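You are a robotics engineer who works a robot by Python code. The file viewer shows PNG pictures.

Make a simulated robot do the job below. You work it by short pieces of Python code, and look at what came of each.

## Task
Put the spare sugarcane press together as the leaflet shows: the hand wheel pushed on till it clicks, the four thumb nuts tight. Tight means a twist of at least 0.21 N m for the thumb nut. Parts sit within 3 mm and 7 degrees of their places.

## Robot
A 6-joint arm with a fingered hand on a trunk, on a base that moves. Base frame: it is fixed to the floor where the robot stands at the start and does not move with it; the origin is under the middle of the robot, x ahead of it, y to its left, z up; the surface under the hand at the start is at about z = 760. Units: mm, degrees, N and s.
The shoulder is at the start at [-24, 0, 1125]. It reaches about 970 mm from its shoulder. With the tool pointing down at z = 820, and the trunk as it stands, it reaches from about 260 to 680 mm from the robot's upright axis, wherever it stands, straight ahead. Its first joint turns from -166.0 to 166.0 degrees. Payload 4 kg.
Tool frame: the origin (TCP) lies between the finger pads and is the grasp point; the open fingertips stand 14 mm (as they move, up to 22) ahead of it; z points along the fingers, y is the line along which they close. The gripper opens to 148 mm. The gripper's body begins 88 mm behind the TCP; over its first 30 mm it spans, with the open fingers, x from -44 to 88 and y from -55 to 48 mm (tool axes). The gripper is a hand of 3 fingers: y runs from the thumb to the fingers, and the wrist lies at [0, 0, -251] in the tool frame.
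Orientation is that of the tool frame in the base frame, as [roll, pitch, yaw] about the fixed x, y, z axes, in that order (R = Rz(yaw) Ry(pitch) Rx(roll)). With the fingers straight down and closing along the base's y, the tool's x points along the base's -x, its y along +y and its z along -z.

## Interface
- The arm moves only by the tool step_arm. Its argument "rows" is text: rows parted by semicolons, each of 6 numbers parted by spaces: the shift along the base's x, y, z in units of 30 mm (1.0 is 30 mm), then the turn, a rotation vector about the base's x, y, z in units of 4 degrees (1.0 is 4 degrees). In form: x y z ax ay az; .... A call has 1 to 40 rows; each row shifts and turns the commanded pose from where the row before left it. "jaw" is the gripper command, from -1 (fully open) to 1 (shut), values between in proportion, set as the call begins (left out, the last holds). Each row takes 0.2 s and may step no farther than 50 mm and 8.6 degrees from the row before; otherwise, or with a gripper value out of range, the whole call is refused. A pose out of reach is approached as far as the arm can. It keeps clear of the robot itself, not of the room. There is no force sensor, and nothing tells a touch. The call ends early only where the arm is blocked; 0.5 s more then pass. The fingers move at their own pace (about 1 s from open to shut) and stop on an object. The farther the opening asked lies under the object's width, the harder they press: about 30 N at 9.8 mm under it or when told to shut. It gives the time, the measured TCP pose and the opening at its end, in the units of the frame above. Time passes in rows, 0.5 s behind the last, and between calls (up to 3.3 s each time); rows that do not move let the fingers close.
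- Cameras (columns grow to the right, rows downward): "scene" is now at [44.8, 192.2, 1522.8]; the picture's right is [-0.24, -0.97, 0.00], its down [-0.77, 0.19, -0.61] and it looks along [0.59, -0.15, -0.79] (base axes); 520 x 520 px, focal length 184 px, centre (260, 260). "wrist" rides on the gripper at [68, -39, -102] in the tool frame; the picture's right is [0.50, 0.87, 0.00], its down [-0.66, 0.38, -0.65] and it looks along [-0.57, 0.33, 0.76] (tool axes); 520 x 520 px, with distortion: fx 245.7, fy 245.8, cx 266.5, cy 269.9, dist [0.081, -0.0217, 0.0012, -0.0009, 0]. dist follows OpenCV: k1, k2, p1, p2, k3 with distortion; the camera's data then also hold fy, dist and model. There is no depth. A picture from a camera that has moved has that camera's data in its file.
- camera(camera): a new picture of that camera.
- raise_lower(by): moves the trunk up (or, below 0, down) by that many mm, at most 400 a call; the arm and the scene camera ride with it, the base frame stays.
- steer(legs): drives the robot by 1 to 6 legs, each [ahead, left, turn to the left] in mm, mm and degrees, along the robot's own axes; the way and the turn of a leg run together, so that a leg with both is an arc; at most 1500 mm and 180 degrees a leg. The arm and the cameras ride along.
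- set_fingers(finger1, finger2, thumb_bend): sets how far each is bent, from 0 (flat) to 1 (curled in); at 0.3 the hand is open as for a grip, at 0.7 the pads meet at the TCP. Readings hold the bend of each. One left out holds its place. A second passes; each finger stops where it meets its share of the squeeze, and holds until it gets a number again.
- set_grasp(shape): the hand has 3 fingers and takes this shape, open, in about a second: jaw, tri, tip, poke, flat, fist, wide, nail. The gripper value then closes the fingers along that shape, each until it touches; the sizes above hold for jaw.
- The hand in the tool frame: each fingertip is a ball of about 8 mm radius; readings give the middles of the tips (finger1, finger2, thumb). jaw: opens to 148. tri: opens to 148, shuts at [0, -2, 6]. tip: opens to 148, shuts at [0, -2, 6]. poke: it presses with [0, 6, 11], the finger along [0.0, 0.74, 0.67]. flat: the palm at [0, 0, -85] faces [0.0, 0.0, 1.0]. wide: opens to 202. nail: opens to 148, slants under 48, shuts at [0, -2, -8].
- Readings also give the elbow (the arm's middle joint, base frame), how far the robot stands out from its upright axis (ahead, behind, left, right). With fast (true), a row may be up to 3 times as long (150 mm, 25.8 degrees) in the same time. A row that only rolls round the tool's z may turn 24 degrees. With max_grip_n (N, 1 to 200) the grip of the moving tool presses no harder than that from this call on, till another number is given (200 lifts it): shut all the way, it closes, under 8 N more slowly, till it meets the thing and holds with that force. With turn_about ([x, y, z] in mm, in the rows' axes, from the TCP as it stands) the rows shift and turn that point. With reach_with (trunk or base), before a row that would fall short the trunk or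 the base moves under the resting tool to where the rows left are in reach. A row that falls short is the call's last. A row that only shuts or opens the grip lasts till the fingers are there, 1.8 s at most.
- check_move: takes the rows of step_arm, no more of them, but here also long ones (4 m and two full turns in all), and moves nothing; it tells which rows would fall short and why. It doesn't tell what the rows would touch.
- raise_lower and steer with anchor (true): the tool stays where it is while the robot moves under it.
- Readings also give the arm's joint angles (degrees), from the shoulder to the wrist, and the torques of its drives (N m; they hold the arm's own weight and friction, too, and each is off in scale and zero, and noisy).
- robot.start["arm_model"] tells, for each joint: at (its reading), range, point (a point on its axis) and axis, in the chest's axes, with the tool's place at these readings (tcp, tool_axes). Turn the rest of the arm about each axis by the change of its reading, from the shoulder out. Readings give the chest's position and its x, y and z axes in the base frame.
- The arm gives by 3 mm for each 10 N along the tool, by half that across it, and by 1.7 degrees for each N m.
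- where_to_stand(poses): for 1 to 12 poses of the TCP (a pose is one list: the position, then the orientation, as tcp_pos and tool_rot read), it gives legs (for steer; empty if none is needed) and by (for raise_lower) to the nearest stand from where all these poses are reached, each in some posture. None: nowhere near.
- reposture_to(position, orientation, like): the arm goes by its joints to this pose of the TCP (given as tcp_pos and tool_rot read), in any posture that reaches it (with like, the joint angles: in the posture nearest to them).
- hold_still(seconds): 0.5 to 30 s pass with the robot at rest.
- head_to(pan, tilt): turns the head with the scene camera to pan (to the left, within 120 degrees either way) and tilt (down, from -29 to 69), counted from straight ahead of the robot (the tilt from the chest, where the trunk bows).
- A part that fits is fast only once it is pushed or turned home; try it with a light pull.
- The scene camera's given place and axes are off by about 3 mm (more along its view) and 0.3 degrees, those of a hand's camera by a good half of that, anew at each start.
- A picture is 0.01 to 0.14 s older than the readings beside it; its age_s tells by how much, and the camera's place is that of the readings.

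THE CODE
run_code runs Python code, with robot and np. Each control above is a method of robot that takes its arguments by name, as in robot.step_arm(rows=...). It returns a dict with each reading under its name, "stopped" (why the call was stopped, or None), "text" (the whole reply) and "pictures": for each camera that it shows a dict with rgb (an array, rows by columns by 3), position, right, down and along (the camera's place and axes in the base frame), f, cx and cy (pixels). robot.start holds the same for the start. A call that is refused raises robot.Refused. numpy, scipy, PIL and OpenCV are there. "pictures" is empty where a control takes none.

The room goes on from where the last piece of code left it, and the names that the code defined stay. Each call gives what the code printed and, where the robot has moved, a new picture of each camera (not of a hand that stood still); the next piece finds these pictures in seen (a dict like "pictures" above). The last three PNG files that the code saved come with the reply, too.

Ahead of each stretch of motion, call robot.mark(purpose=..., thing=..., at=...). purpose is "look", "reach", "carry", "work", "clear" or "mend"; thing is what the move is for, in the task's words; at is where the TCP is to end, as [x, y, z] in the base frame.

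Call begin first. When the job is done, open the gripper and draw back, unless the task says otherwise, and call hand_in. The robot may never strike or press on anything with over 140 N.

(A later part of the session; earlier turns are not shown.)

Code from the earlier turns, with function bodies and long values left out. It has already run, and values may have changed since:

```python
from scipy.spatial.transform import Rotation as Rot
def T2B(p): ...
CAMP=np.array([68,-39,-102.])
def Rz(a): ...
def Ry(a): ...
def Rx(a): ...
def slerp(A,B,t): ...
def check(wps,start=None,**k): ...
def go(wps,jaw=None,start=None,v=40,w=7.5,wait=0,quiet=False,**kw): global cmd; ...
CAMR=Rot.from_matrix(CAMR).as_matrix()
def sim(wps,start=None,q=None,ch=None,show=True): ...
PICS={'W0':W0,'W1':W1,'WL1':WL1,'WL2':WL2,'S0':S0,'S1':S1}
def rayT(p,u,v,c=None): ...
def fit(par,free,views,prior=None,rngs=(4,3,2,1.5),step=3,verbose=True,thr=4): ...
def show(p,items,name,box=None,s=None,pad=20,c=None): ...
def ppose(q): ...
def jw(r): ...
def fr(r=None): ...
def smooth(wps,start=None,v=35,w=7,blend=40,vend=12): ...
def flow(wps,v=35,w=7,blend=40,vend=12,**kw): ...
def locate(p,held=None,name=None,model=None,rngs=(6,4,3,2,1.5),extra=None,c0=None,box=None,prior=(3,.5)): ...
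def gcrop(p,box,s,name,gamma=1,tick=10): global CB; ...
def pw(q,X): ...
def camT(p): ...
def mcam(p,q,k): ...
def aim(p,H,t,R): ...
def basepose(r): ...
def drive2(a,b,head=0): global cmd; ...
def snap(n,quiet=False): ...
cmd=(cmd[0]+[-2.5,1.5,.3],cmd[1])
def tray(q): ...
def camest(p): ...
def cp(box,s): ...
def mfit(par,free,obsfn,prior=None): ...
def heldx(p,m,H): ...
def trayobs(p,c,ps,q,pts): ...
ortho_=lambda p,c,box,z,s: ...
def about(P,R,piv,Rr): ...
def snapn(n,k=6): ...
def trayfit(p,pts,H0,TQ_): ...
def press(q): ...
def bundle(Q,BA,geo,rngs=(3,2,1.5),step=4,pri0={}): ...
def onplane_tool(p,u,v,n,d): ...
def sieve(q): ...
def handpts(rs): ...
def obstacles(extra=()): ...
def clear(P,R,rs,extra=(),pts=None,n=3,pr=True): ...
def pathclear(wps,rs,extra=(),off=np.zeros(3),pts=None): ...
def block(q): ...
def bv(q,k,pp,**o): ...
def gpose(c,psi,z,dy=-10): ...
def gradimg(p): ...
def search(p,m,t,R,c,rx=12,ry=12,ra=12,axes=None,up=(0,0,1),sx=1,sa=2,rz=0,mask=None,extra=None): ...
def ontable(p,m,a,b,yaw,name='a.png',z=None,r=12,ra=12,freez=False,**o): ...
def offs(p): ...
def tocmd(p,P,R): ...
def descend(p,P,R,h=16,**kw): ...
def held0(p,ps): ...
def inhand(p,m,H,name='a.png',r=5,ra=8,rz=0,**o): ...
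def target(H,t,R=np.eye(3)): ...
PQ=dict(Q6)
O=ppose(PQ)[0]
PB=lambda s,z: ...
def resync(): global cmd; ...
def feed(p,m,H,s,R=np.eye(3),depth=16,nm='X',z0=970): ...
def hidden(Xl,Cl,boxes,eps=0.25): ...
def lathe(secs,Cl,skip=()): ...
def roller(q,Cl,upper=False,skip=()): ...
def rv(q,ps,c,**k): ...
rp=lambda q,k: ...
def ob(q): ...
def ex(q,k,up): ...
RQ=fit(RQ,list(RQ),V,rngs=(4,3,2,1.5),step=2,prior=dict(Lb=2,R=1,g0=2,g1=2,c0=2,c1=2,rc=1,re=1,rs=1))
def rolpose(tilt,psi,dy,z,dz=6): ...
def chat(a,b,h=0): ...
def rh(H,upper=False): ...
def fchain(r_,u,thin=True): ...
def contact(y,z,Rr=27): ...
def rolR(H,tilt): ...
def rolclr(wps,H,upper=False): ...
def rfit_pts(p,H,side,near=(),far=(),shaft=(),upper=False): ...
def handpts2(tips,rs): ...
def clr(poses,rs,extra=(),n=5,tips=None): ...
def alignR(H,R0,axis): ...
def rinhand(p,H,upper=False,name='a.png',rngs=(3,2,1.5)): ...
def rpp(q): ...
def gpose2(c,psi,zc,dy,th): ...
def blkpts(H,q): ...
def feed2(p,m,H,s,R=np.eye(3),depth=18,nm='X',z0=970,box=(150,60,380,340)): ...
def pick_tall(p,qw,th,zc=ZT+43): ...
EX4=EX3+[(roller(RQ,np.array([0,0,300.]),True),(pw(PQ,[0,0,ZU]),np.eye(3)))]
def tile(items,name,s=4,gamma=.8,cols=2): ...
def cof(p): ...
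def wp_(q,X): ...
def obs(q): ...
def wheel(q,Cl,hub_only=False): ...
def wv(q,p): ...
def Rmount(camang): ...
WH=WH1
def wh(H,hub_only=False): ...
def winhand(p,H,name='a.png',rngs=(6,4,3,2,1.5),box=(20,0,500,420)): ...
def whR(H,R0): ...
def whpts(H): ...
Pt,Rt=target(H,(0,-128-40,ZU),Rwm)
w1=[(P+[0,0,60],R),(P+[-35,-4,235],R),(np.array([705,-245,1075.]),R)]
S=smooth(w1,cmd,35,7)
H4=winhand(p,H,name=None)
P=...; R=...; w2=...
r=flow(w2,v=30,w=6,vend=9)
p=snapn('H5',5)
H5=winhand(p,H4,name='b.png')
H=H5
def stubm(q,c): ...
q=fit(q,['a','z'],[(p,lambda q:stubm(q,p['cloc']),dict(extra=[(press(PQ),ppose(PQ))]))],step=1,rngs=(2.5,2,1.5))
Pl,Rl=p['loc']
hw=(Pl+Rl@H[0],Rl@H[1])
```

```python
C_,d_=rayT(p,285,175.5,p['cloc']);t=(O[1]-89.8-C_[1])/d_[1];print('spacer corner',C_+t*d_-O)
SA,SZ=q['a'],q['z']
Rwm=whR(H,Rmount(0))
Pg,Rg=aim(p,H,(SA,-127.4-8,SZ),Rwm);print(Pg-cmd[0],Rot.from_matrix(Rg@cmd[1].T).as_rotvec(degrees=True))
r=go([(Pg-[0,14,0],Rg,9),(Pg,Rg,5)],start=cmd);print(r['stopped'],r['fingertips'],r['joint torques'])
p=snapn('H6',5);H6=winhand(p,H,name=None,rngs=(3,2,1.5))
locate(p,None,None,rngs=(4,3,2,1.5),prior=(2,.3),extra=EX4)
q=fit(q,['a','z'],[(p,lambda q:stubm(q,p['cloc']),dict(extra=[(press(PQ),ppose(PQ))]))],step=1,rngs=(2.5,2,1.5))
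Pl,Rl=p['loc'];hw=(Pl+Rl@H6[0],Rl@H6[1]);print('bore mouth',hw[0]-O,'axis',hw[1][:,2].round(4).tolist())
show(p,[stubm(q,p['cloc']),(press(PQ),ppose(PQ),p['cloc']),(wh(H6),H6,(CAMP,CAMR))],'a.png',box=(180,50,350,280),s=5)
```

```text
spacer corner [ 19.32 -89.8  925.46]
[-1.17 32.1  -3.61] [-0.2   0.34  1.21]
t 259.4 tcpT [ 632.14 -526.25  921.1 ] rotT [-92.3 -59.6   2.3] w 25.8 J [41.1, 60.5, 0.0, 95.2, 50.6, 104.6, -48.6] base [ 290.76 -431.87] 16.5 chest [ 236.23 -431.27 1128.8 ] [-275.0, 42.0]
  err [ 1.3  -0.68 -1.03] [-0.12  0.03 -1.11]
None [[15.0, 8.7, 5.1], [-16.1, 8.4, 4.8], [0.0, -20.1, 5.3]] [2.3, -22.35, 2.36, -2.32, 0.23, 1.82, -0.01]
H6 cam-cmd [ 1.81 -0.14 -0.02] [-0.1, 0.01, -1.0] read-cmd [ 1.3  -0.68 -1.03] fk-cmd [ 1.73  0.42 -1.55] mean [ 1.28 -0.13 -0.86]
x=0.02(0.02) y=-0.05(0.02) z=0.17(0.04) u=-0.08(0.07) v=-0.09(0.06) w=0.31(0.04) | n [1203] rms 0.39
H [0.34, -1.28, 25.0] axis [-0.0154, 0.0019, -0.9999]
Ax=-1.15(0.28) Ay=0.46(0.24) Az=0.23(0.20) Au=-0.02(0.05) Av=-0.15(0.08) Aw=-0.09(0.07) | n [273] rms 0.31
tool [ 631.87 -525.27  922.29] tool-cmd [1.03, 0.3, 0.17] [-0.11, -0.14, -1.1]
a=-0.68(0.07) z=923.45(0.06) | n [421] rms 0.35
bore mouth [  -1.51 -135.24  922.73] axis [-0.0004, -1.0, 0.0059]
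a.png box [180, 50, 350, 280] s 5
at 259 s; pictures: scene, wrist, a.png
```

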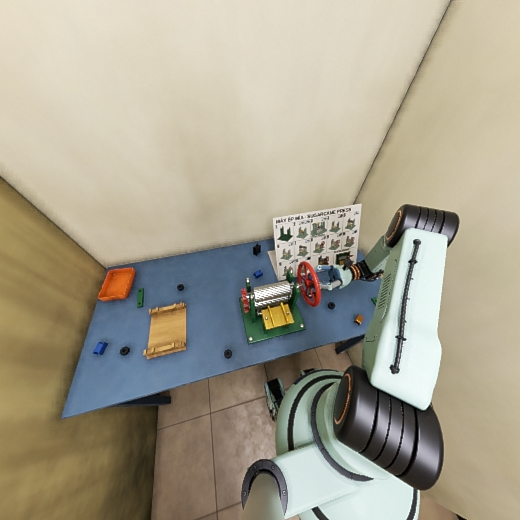

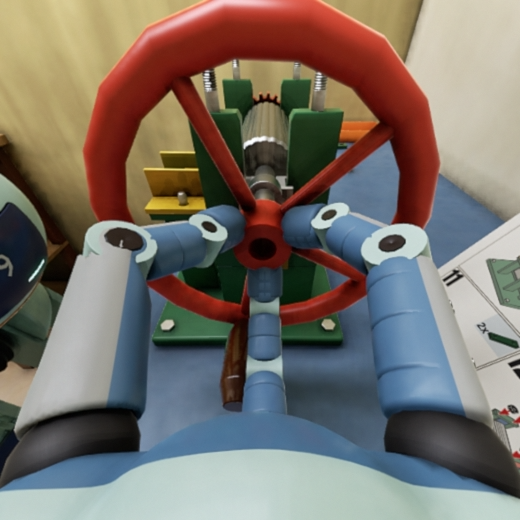

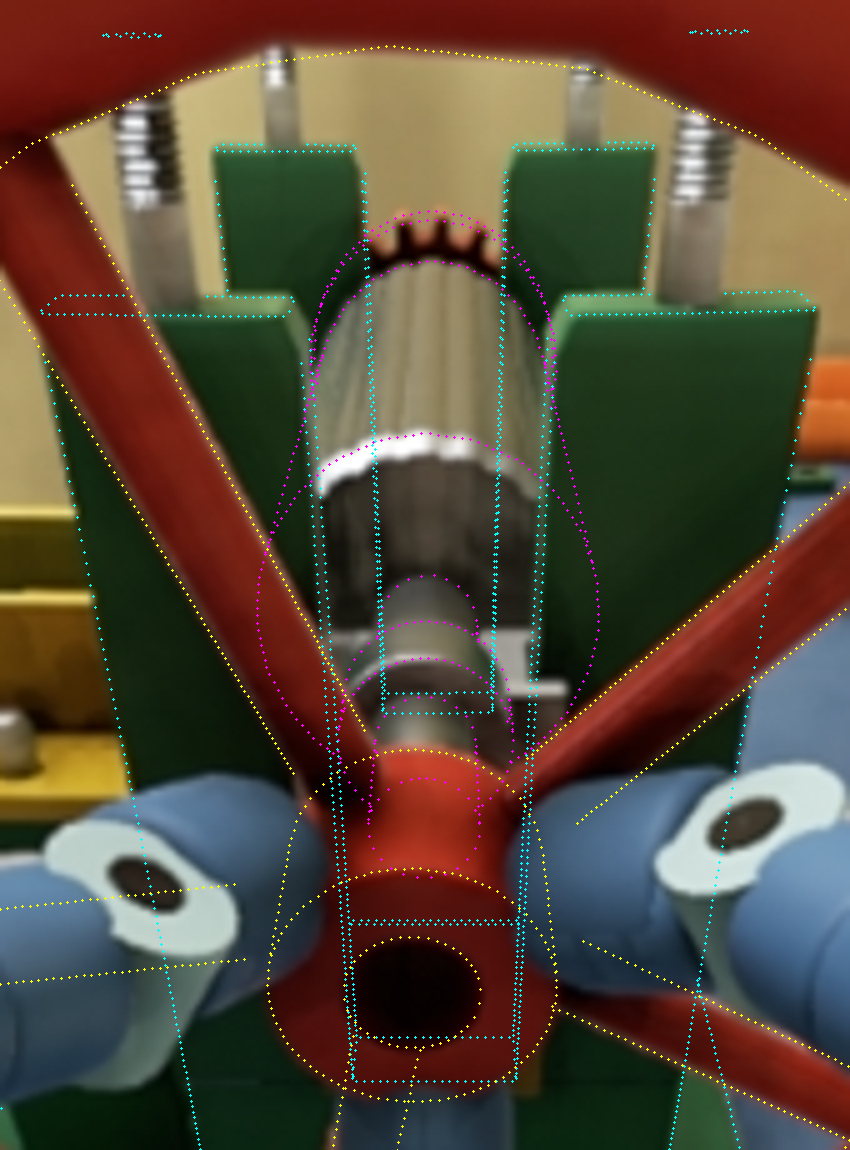

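```python
H=H6
robot.mark(purpose='work',thing='hand wheel',at=T2B(cmd[0]+[0,32,0]).tolist())
P,R=cmd
r=go([(P+[.8,4,.8],R,4),(P+[.8,20,.8],R,2)],start=cmd);print(r['stopped'],r['fingertips'],r['joint torques'])
def wcheck(n,H,name='a.png'):
    p=snapn(n,4);Hn=winhand(p,H,name=None,rngs=(5,4,3,2,1.5))
    locate(p,None,None,rngs=(5,4,3,2,1.5),prior=(2,.3),extra=EX4)
    qq=dict(a=-.7,b=0.6,z=923.5,u=0.,w=0.)
    qq=fit(qq,['a','b','z'],[(p,lambda q:stubm(q,p['cloc']),dict(extra=[(press(PQ),ppose(PQ))]))],step=1,rngs=(3,2,1.5),prior=dict(a=1,b=2,z=.5))
    Pl,Rl=p['loc'];hw=(Pl+Rl@Hn[0],Rl@Hn[1]);print('bore mouth',hw[0]-O,'axis',hw[1][:,2].round(4).tolist())
    show(p,[stubm(qq,p['cloc']),(press(PQ),ppose(PQ),p['cloc']),(wh(Hn),Hn,(CAMP,CAMR))],name,box=(180,50,350,280),s=5)
    return p,Hn
p,H7=wcheck('H7',H)
```

```text
t 261.9 tcpT [ 631.6  -505.41  921.6 ] rotT [-92.4 -59.5   2.4] w 25.8 J [39.4, 59.4, 0.0, 98.2, 52.0, 102.9, -49.6] base [ 290.67 -431.84] 16.5 chest [ 236.19 -431.05 1128.8 ] [-275.0, 42.0]
  err [-0.04  0.16 -1.33] [-0.18  0.13 -1.1 ]
None [[15.0, 8.7, 5.1], [-16.1, 8.4, 4.8], [0.0, -20.1, 5.3]] [1.92, -22.77, 2.4, -2.19, 0.24, 1.86, -0.03]
H7 cam-cmd [2.43 0.26 0.16] [-0.11, -0.01, -0.93] read-cmd [-0.04  0.16 -1.33] fk-cmd [ 1.47  0.68 -1.32] mean [ 0.96  0.37 -0.83]
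x=0.00(0.02) y=-0.03(0.02) z=-0.17(0.05) u=0.06(0.07) v=-0.15(0.06) w=0.24(0.04) | n [1210] rms 0.39
H [0.34, -1.31, 24.82] axis [-0.0132, -0.0001, -0.9999]
Ax=-1.98(0.23) Ay=0.61(0.21) Az=0.16(0.16) Au=0.04(0.05) Av=-0.09(0.07) Aw=-0.15(0.06) | n [288] rms 0.33
tool [ 632.49 -504.64  923.32] tool-cmd [0.84, 0.94, 0.39] [-0.07, -0.1, -1.08]
a=-1.03(0.07) b=1.65(0.41) z=923.39(0.13) | n [356] rms 0.33
bore mouth [  -0.93 -114.78  923.79] axis [-0.0006, -1.0, 0.008]
a.png box [180, 50, 350, 280] s 5
at 262 s; pictures: scene, wrist, a.png
```

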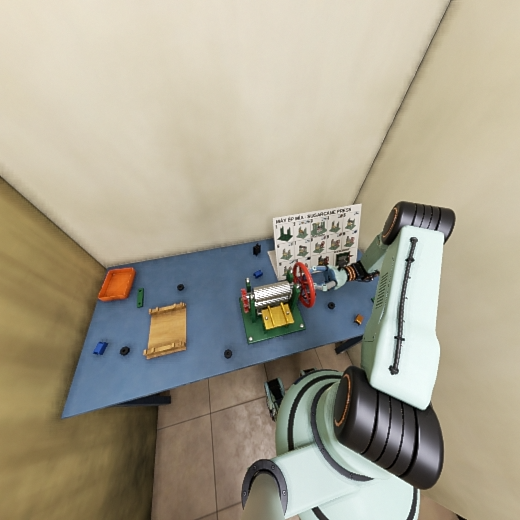

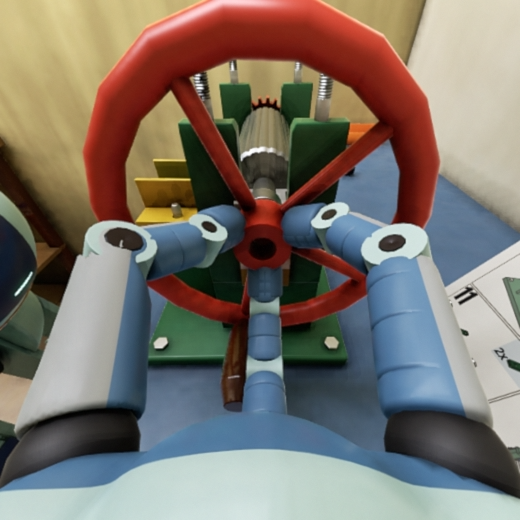

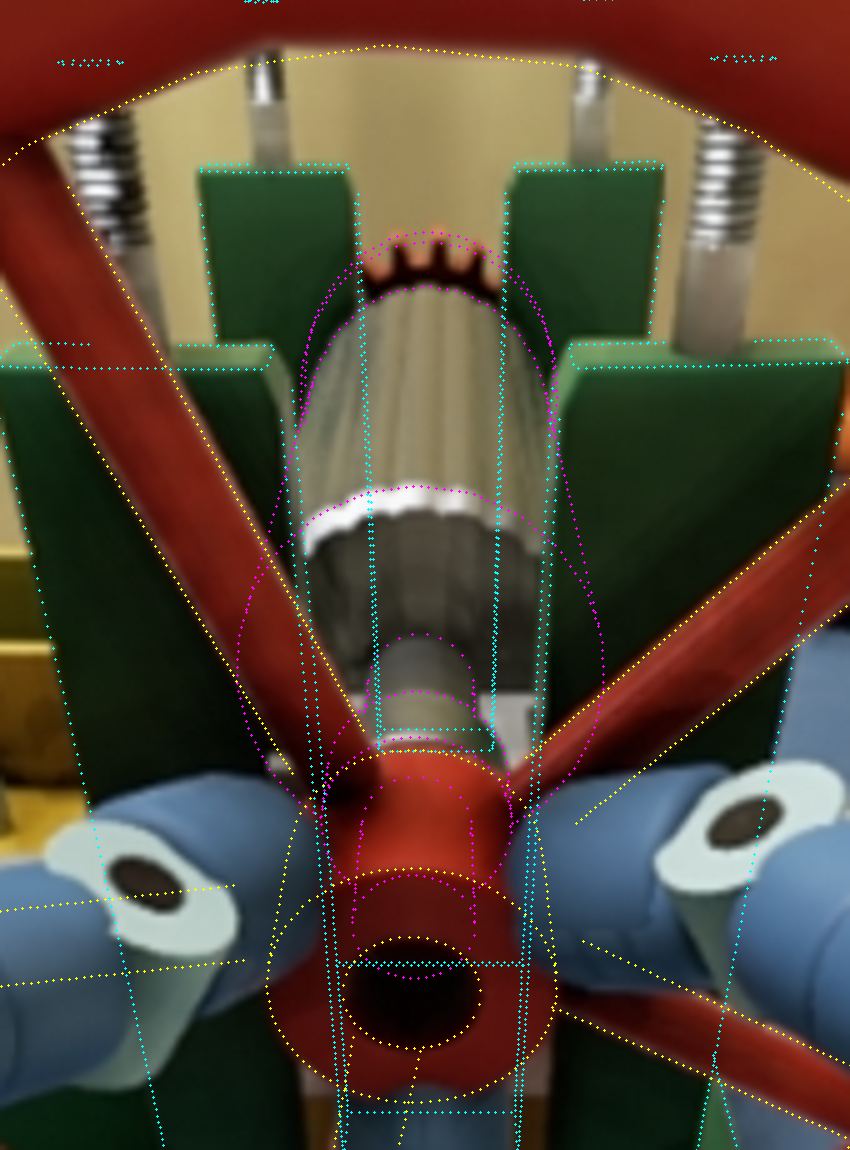

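```python
P,R=cmd
r=go([(P+[0,0,.3],R,4),(P+[0,17,.3],R,2)][1:],start=cmd);print(r['stopped'],r['fingertips'],r['joint torques'])
p,H8=wcheck('H8',H7)
```

```text
t 264.3 tcpT [ 633.37 -494.67  923.7 ] rotT [-92.6 -59.6   2.4] w 26.3 J [38.2, 58.7, 0.0, 100.0, 52.9, 101.8, -50.4] base [ 290.76 -431.87] 16.5 chest [ 235.38 -433.42 1129.  ] [-275.0, 42.0]
  err [ 1.72 -6.1   0.47] [-0.28  0.02 -1.27]
None [[16.5, 8.8, 4.0], [-16.1, 8.4, 4.8], [0.0, -20.1, 5.3]] [-2.68, -21.67, 1.87, 0.58, 0.52, 3.06, -0.02]
H8 cam-cmd [ 1.08 -4.88 -0.65] [-0.05, -0.14, -1.01] read-cmd [ 1.72 -6.1   0.47] fk-cmd [ 1.03 -5.36 -0.98] mean [ 0.94 -5.45 -0.39]
x=-0.05(0.02) y=-0.13(0.02) z=-0.44(0.04) u=-0.05(0.07) v=0.52(0.06) w=-0.29(0.04) | n [1212] rms 0.38
H [0.29, -1.44, 24.38] axis [-0.0215, 0.0038, -0.9998]
Ax=0.02(0.20) Ay=0.74(0.20) Az=0.71(0.15) Au=-0.07(0.05) Av=-0.02(0.06) Aw=-0.12(0.06) | n [300] rms 0.32
tool [ 632.97 -492.8   923.15] tool-cmd [1.33, -4.23, -0.08] [-0.13, -0.16, -1.13]
a=-0.52(0.07) b=-0.25(0.26) z=924.10(0.11) | n [373] rms 0.37
bore mouth [  -0.55 -103.39  923.63] axis [-0.0023, -1.0, -0.0001]
a.png box [180, 50, 350, 280] s 5
at 264 s; pictures: scene, wrist, a.png
```

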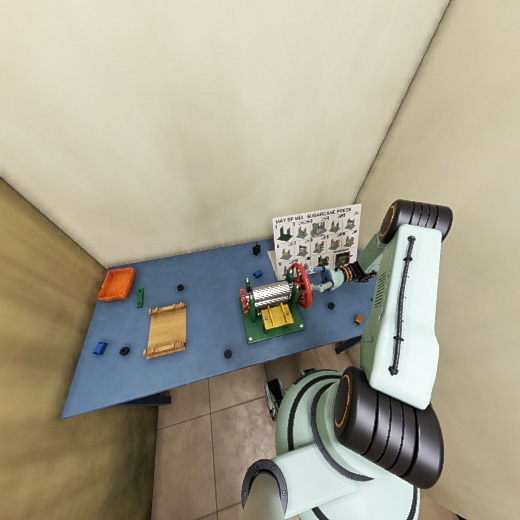

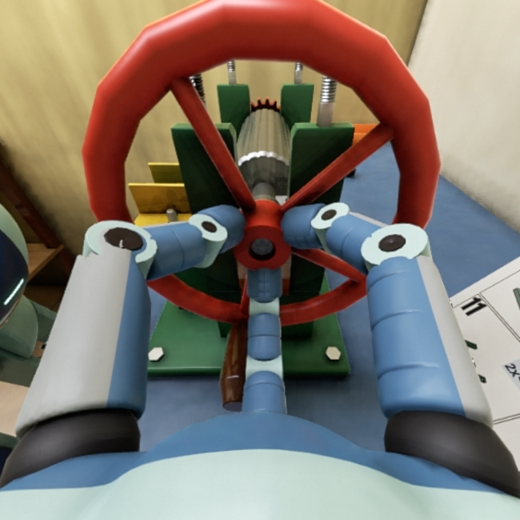

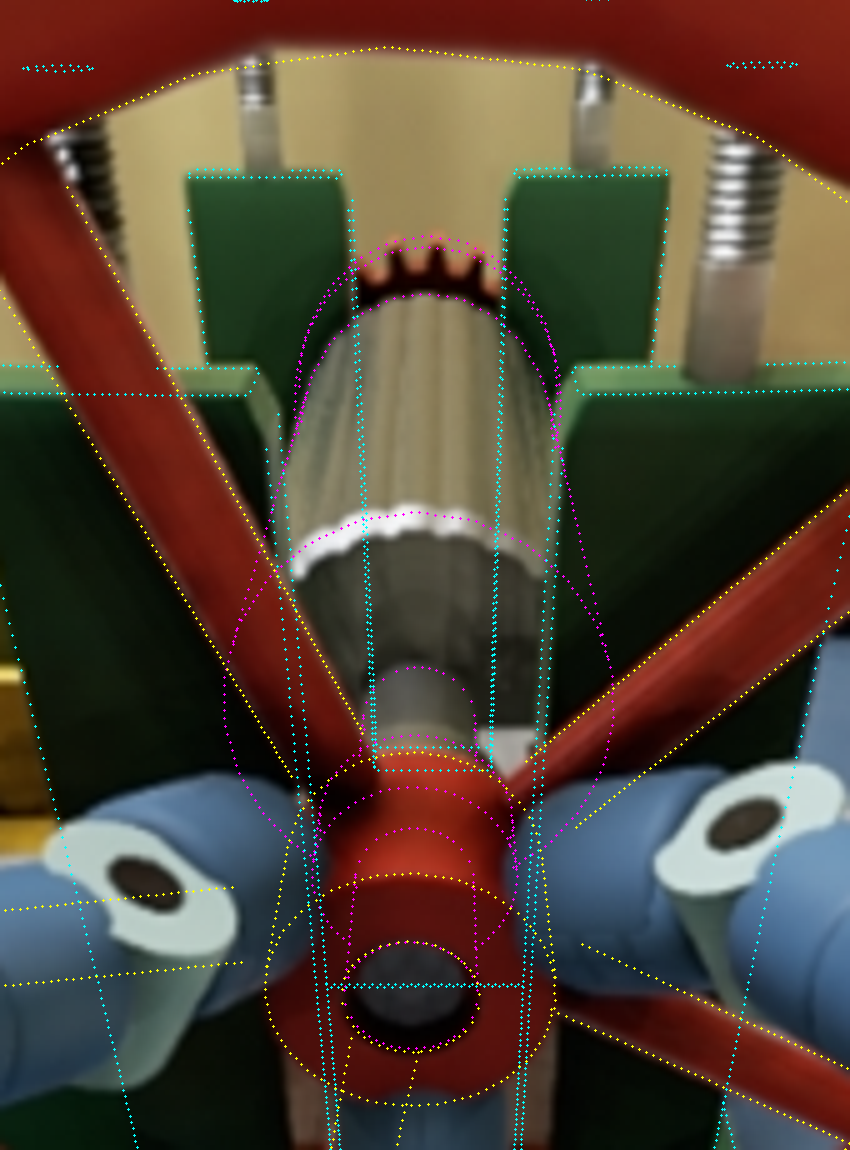

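```python
P,R=cmd
r=go([(P+[0,7.5,0],R,2)],start=cmd);print(r['stopped'],r['fingertips'],r['joint torques'])
p,H9=wcheck('H9',H8)
tile([(PICS['H8'],(235,220,290,275)),(PICS['H9'],(235,220,290,275))],'b.png',s=10,gamma=.6)
```

```text
t 265.3 tcpT [ 631.87 -492.34  922.8 ] rotT [-92.1 -60.    2.2] w 26.9 J [38.0, 58.7, 0.0, 100.2, 53.1, 101.7, -50.8] base [ 290.73 -431.96] 16.5 chest [ 235.62 -434.01 1128.9 ] [-275.0, 42.0]
  err [  0.23 -11.27  -0.43] [-0.   -0.37 -1.04]
None [[15.0, 9.9, 4.7], [-16.1, 8.4, 4.8], [-0.1, -19.6, 4.4]] [-8.42, -21.41, 1.75, 2.75, 0.82, 2.72, 0.01]
H9 cam-cmd [  1.45 -13.74  -1.1 ] [0.03, -0.32, -1.03] read-cmd [  0.23 -11.27  -0.43] fk-cmd [  1.53 -11.23  -1.33] mean [  0.73 -12.08  -0.95]
x=-0.15(0.02) y=0.45(0.03) z=-0.65(0.04) u=-0.16(0.07) v=-0.20(0.06) w=-0.28(0.04) | n [1217] rms 0.38
H [0.15, -0.99, 23.73] axis [-0.0173, 0.0053, -0.9998]
Ax=-0.35(0.19) Ay=2.90(0.18) Az=1.21(0.14) Au=0.03(0.05) Av=-0.08(0.05) Aw=-0.13(0.05) | n [306] rms 0.30
tool [ 633.07 -491.87  923.39] tool-cmd [1.43, -10.8, 0.16] [0.07, -0.4, -1.15]
a=-0.28(0.07) b=-0.05(0.29) z=924.22(0.12) | n [376] rms 0.37
bore mouth [  -0.12 -103.11  923.6 ] axis [0.0006, -1.0, -0.0006]
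a.png box [180, 50, 350, 280] s 5
at 265 s; pictures: scene, wrist, a.png, b.png
```

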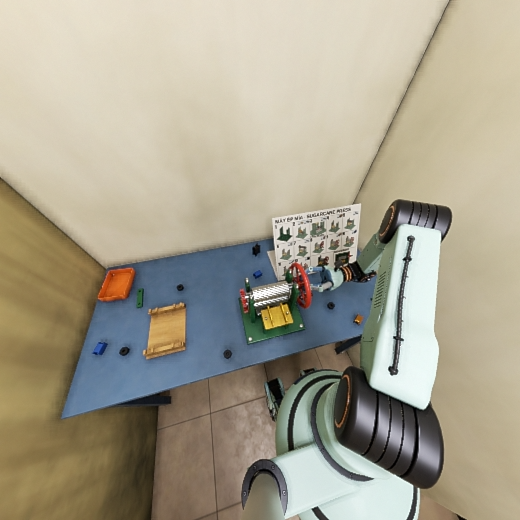

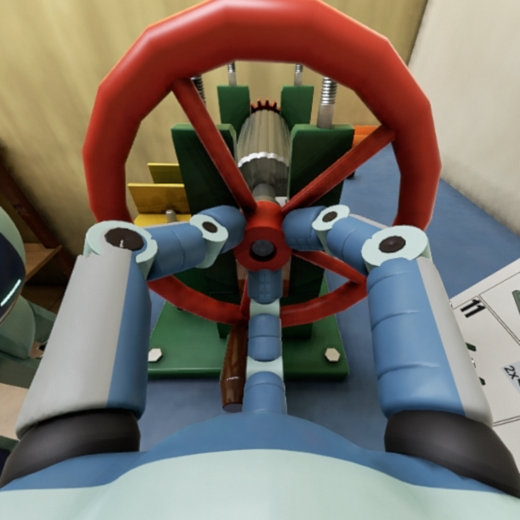

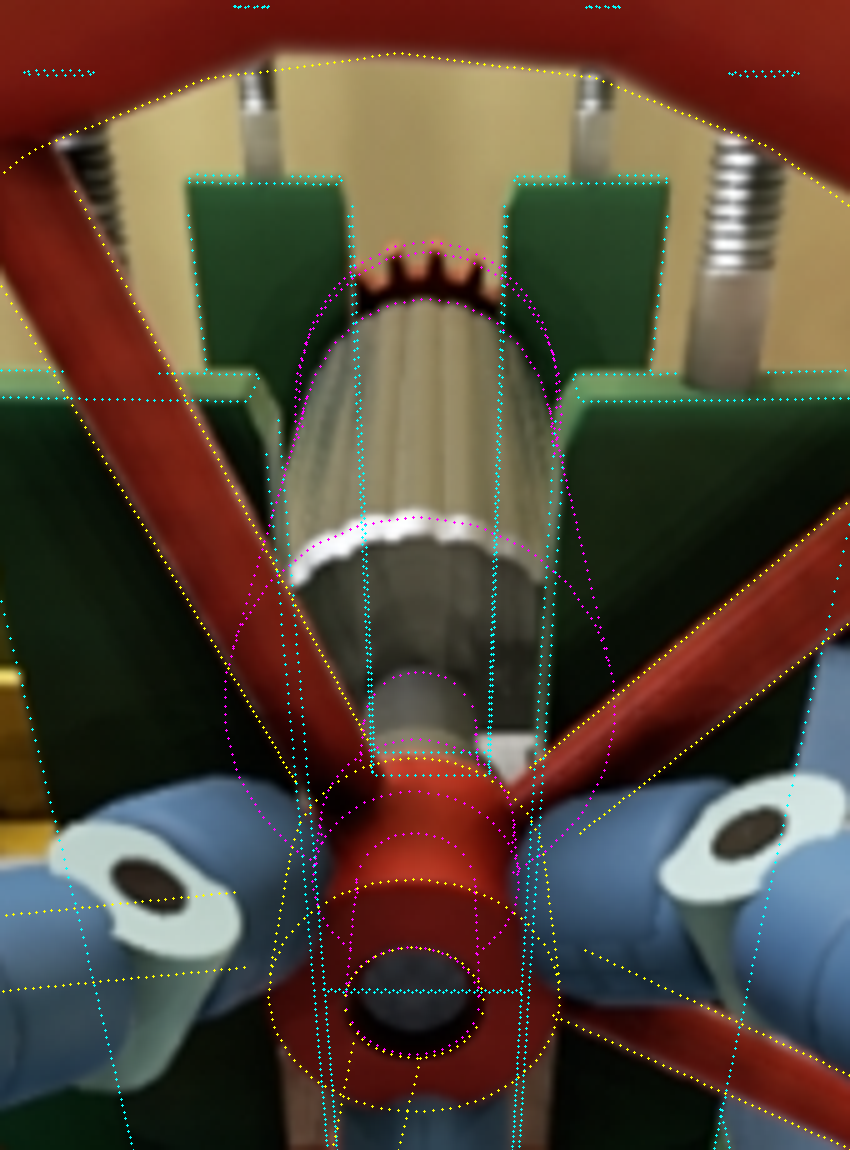

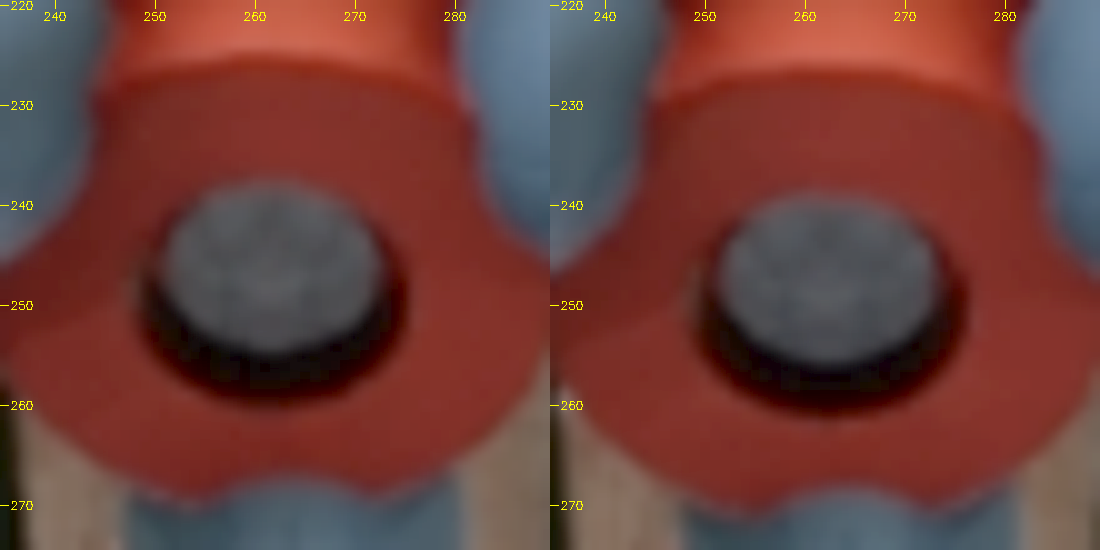

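```python
P,R=cmd;Phome=P.copy()
r=go([(P+[0,-12,0],R,4),(P+[0,-21,0],R,2)],start=cmd);print(r['stopped'],r['fingertips'],r['joint torques'])
p,H10=wcheck('H10',H8)
tile([(PICS['H9'],(235,220,290,275)),(PICS['H10'],(235,220,290,275))],'b.png',s=10,gamma=.6)
```

```text
t 267.1 tcpT [ 632.58 -499.03  921.8 ] rotT [-91.6 -59.7   1.8] w 26.5 J [38.8, 59.3, 0.0, 98.8, 52.5, 102.8, -50.1] base [ 290.69 -431.74] 16.6 chest [ 234.66 -431.64 1128.9 ] [-275.0, 42.0]
  err [ 0.94  3.05 -1.43] [ 0.23 -0.06 -1.01]
None [[14.5, 9.9, 3.6], [-16.2, 10.4, 5.0], [-0.1, -19.6, 4.4]] [3.8, -23.6, 2.16, -3.47, 0.3, 2.27, -0.04]
H10 cam-cmd [1.16 1.06 1.23] [0.33, -0.2, -0.9] read-cmd [ 0.94  3.05 -1.43] fk-cmd [ 0.62  2.55 -0.81] mean [ 0.57  2.22 -0.34]
x=-0.49(0.02) y=0.90(0.02) z=0.22(0.05) u=0.19(0.07) v=-0.34(0.06) w=-0.82(0.04) | n [1234] rms 0.39
H [-0.19, -0.53, 24.6] axis [-0.0171, -0.0013, -0.9999]
Ax=-0.26(0.22) Ay=2.93(0.20) Az=-0.77(0.16) Au=0.03(0.05) Av=0.01(0.06) Aw=-0.15(0.06) | n [292] rms 0.32
tool [ 632.8  -498.03  923.74] tool-cmd [1.16, 4.04, 0.51] [0.36, -0.19, -1.06]
a=-0.44(0.07) b=-0.11(0.36) z=923.22(0.12) | n [351] rms 0.31
bore mouth [  -0.22 -108.42  923.55] axis [-0.0033, -1.0, -0.0023]
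a.png box [180, 50, 350, 280] s 5
at 267 s; pictures: scene, wrist, a.png, b.png
```

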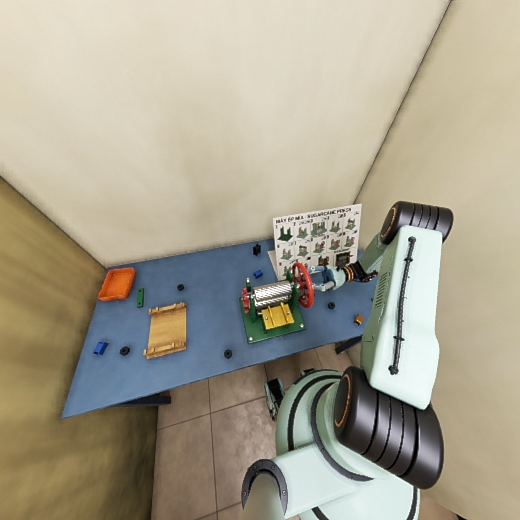

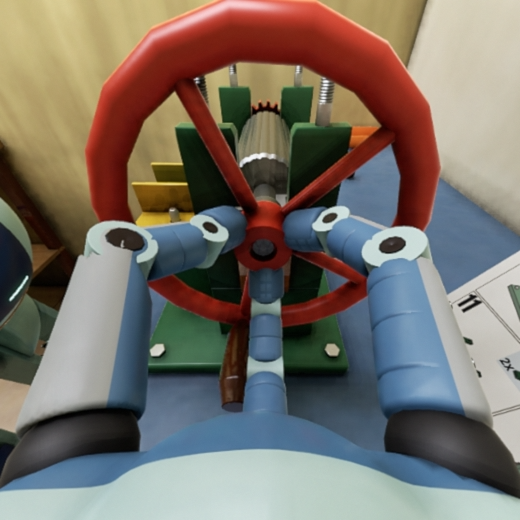

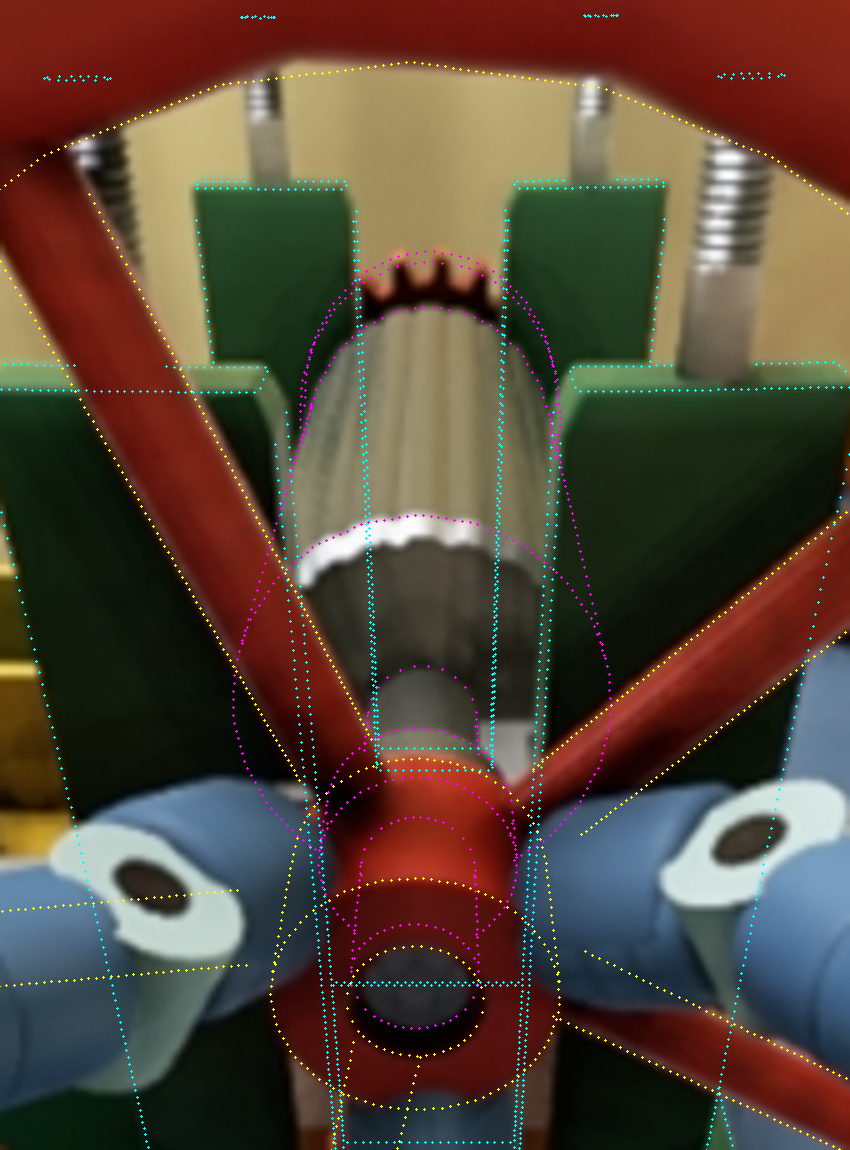

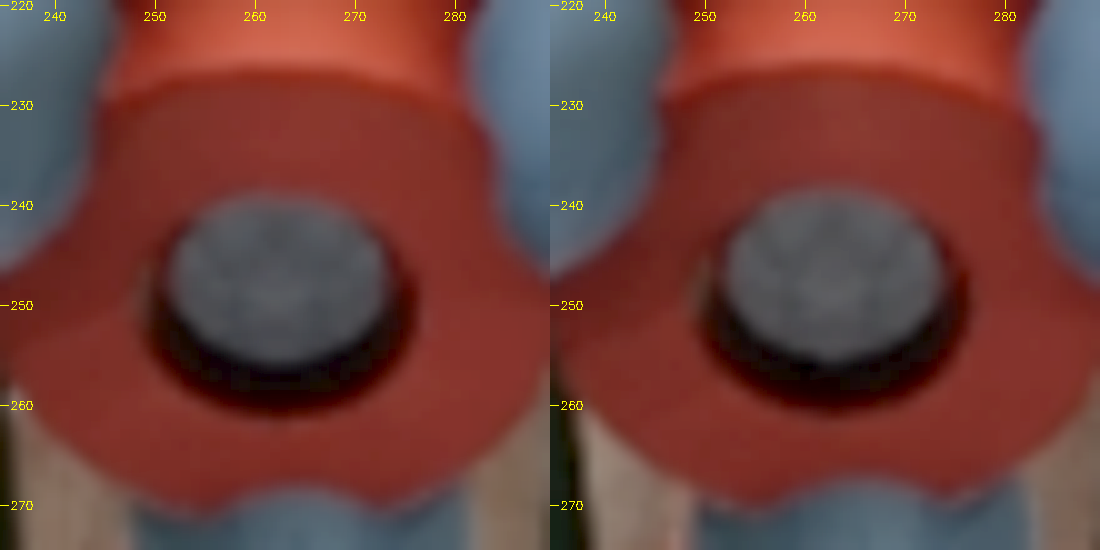

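```python
P,R=cmd
r=go([(P+[0,-3.2,0],R,2)],start=cmd);print(r['stopped'],r['fingertips'],r['joint torques'])
p,H11_=wcheck('H11',H10)
tile([(PICS['H9'],(235,220,290,275)),(PICS['H11'],(235,220,290,275))],'b.png',s=10,gamma=.6)
```

```text
t 267.6 tcpT [ 632.44 -499.51  921.9 ] rotT [-91.6 -59.7   1.8] w 26.3 J [38.9, 59.4, 0.0, 98.7, 52.4, 102.9, -50.0] base [ 290.69 -431.74] 16.6 chest [ 235.61 -430.57 1129.5 ] [-275.0, 42.0]
  err [ 0.79  5.77 -1.33] [ 0.23 -0.06 -1.01]
None [[15.0, 10.8, 4.5], [-16.2, 10.4, 5.0], [-0.1, -19.6, 4.4]] [6.19, -23.76, 1.64, -3.82, 0.1, 2.48, 0.03]
H11 cam-cmd [0.99 3.86 1.3 ] [0.32, -0.18, -0.89] read-cmd [ 0.79  5.77 -1.33] fk-cmd [ 1.09  5.87 -0.46] mean [ 0.63  5.17 -0.16]
x=-0.00(0.02) y=0.10(0.02) z=0.29(0.05) u=-0.11(0.07) v=0.10(0.06) w=-0.13(0.04) | n [1238] rms 0.39
H [-0.2, -0.44, 24.89] axis [-0.0181, 0.0011, -0.9998]
Ax=-0.09(0.21) Ay=2.95(0.19) Az=-0.77(0.15) Au=0.00(0.05) Av=0.02(0.06) Aw=-0.15(0.06) | n [289] rms 0.32
tool [ 632.79 -498.45  923.77] tool-cmd [1.15, 6.82, 0.54] [0.32, -0.16, -1.04]
a=-0.40(0.07) b=-0.20(0.36) z=923.15(0.12) | n [361] rms 0.31
bore mouth [  -0.16 -108.54  923.51] axis [-0.0015, -1.0, -0.0036]
a.png box [180, 50, 350, 280] s 5
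at 268 s; pictures: scene, wrist, a.png, b.png
```

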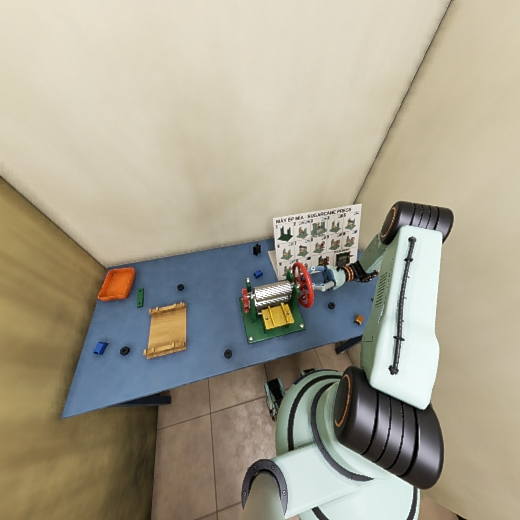

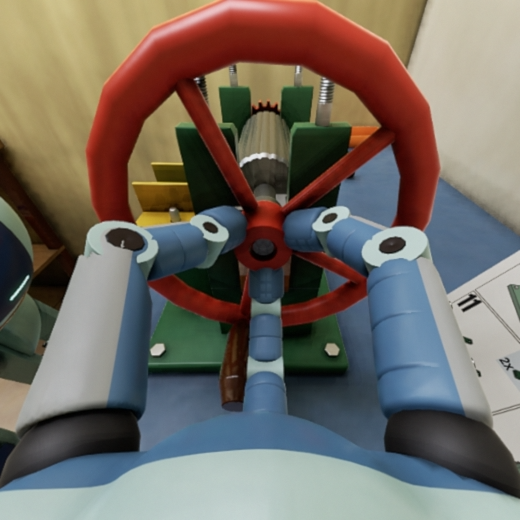

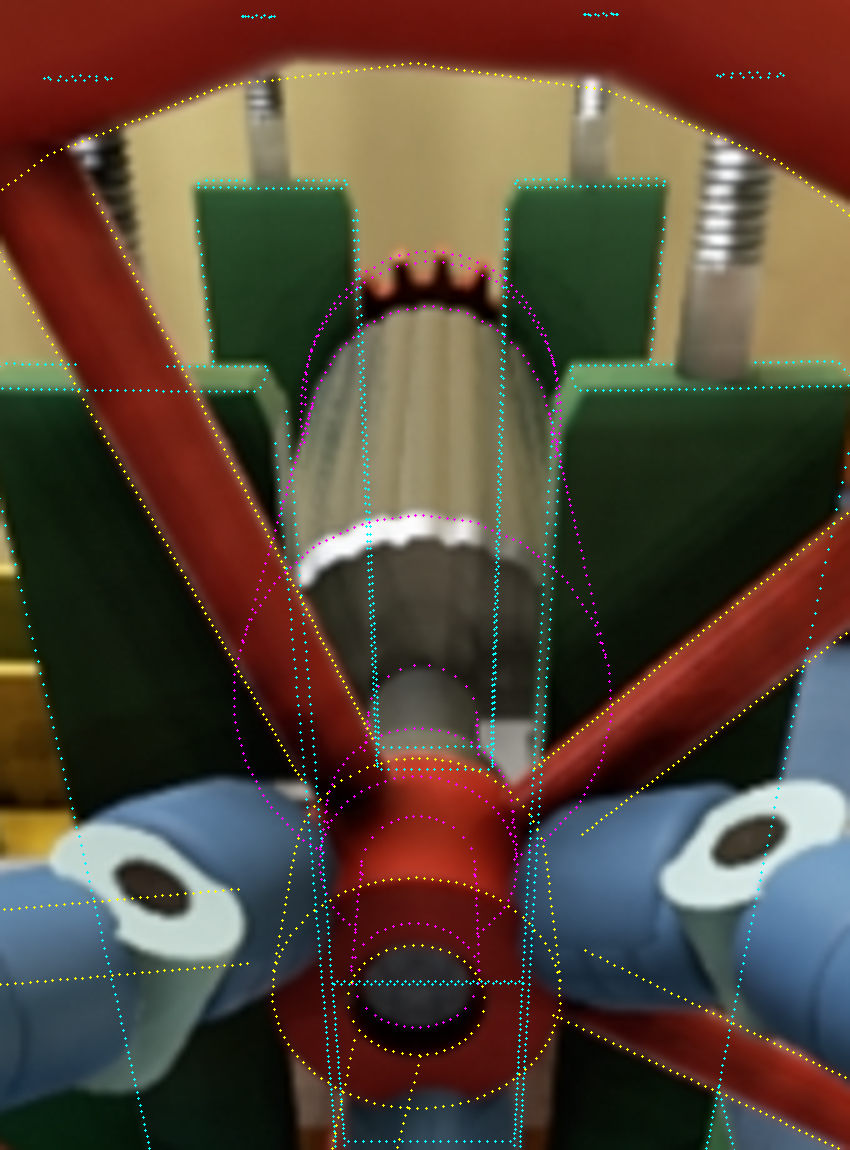

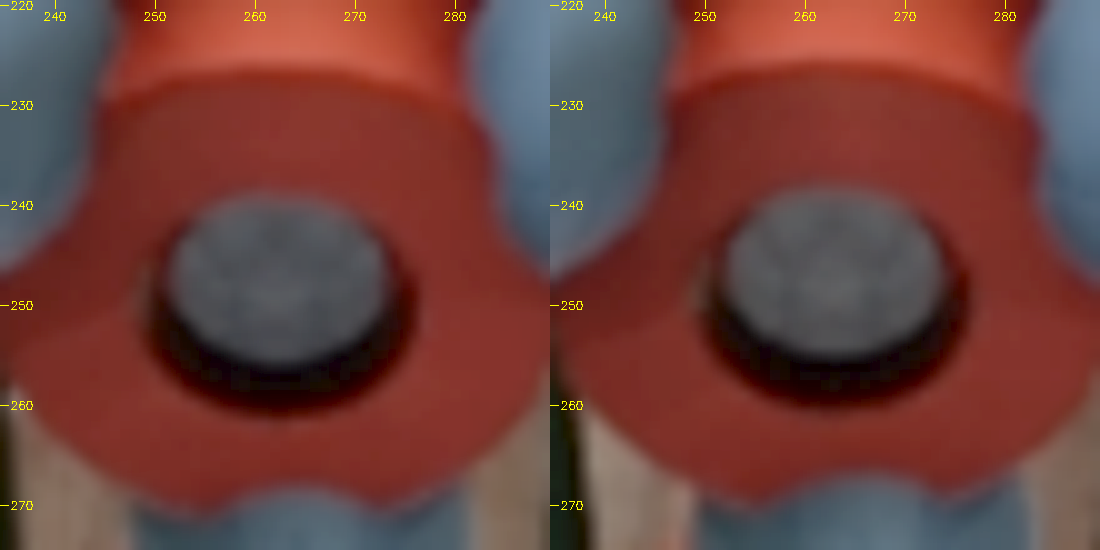

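```python
P,R=cmd
r=go([(P+[0,8.3,0],R,3)],start=cmd);print(r['joint torques'])
p,H12=wcheck('H12',H10,name='a.png')
P,R=cmd
robot.mark(purpose='clear',thing='hand wheel',at=T2B(P+[0,-55,0]).tolist())
r=go([(P,R),(P,R),(P+[0,-10,0],R,5),(P+[0,-55,0],R,15)],start=cmd,jaw=jw(33),max_grip_n=12);print(r['stopped'],fr())
p=snapn('H13',5)
locate(p,None,None,rngs=(5,4,3,2,1.5),prior=(2,.3),extra=EX4)
def wmount(q): return (pw(PQ,[q['a'],q['b'],q['z']]),Ry(q['roll'])@Rz(q['w'])@Rx(90+q['u']))
Pl,Rl=PICS['H12']['loc'];Rw_=Rl@H12[1];hd=Rw_[:,0];roll0=np.degrees(np.arctan2(-hd[2],hd[0]));print('roll',roll0)
qm=dict(a=-.4,b=-107.5,z=923.5,roll=roll0,u=0.,w=0.)
def wmv(q,p):
    ps=wmount(q);c=p['cloc'];return wheel(WH,ps[1].T@(c[0]-ps[0])),ps,c
qm=fit(qm,['a','b','z','roll','u','w'],[(p,lambda q:wmv(q,p),{})],step=1.5,rngs=(8,6,4,3,2,1.5),prior=dict(u=1,w=1))
show(p,[wmv(qm,p),(press(PQ),ppose(PQ),p['cloc'])],'b.png',box=(90,0,430,380),s=3)
```

```text
t 268.4 tcpT [ 632.6  -498.61  921.8 ] rotT [-91.9 -59.7   1.8] w 26.3 J [38.7, 59.2, 0.0, 99.1, 52.6, 102.6, -50.2] base [ 290.73 -431.96] 16.5 chest [ 234.18 -432.54 1129.9 ] [-275.0, 42.0]
  err [ 0.96 -1.64 -1.43] [ 0.08 -0.06 -1.27]
[-0.31, -23.02, 2.05, -0.62, 0.65, 1.85, -0.03]
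H12 cam-cmd [ 1.65 -2.8  -0.25] [0.24, -0.22, -0.99] read-cmd [ 0.96 -1.64 -1.43] fk-cmd [-0.17 -1.98  0.08] mean [ 0.48 -2.14 -0.53]
x=0.04(0.02) y=0.10(0.02) z=-0.10(0.05) u=-0.13(0.07) v=0.04(0.06) w=0.00(0.04) | n [1237] rms 0.39
H [-0.15, -0.43, 24.49] axis [-0.017, 0.0011, -0.9999]
Ax=-0.83(0.22) Ay=1.72(0.21) Az=0.63(0.16) Au=0.08(0.05) Av=0.02(0.06) Aw=-0.16(0.06) | n [291] rms 0.32
tool [ 632.71 -497.94  923.75] tool-cmd [1.07, -0.97, 0.52] [0.31, -0.2, -1.14]
a=-0.37(0.07) b=-0.17(0.36) z=923.19(0.12) | n [352] rms 0.31
bore mouth [  -0.16 -108.42  923.52] axis [-0.0027, -1.0, -0.0025]
a.png box [180, 50, 350, 280] s 5
t 271.1 tcpT [ 633.16 -553.8   923.3 ] rotT [-91.8 -59.7   1.7] w 48.9 J [43.2, 62.1, 0.0, 90.6, 49.4, 107.6, -47.0] base [ 290.67 -431.84] 16.5 chest [ 234.13 -432.   1129.9 ] [-275.0, 42.0]
  err [ 1.52 -1.83  0.07] [ 0.13 -0.06 -1.28]
None [[33.    5.6 ]
 [32.49  6.1 ]
 [33.11  6.  ]]
H13 cam-cmd [ 2.25 -1.06 -0.39] [0.33, -0.29, -1.0] read-cmd [ 1.52 -1.83  0.07] fk-cmd [ 0.6  -1.43  0.11] mean [ 1.13 -1.44 -0.07]
Ax=-0.60(0.38) Ay=0.42(0.26) Az=0.54(0.26) Au=-0.00(0.06) Av=-0.08(0.06) Aw=0.00(0.09) | n [305] rms 0.30
tool [ 633.4  -552.62  923.37] tool-cmd [1.76, -0.65, 0.14] [0.33, -0.38, -1.0]
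roll 101.68878402625252
a=-0.10(0.03) b=-107.70(0.08) z=923.52(0.02) roll=99.62(0.05) u=0.06(0.10) w=-0.26(0.11) | n [1261] rms 0.38
b.png box [90, 0, 430, 380] s 3
at 271 s; pictures: scene, wrist, a.png, b.png
```

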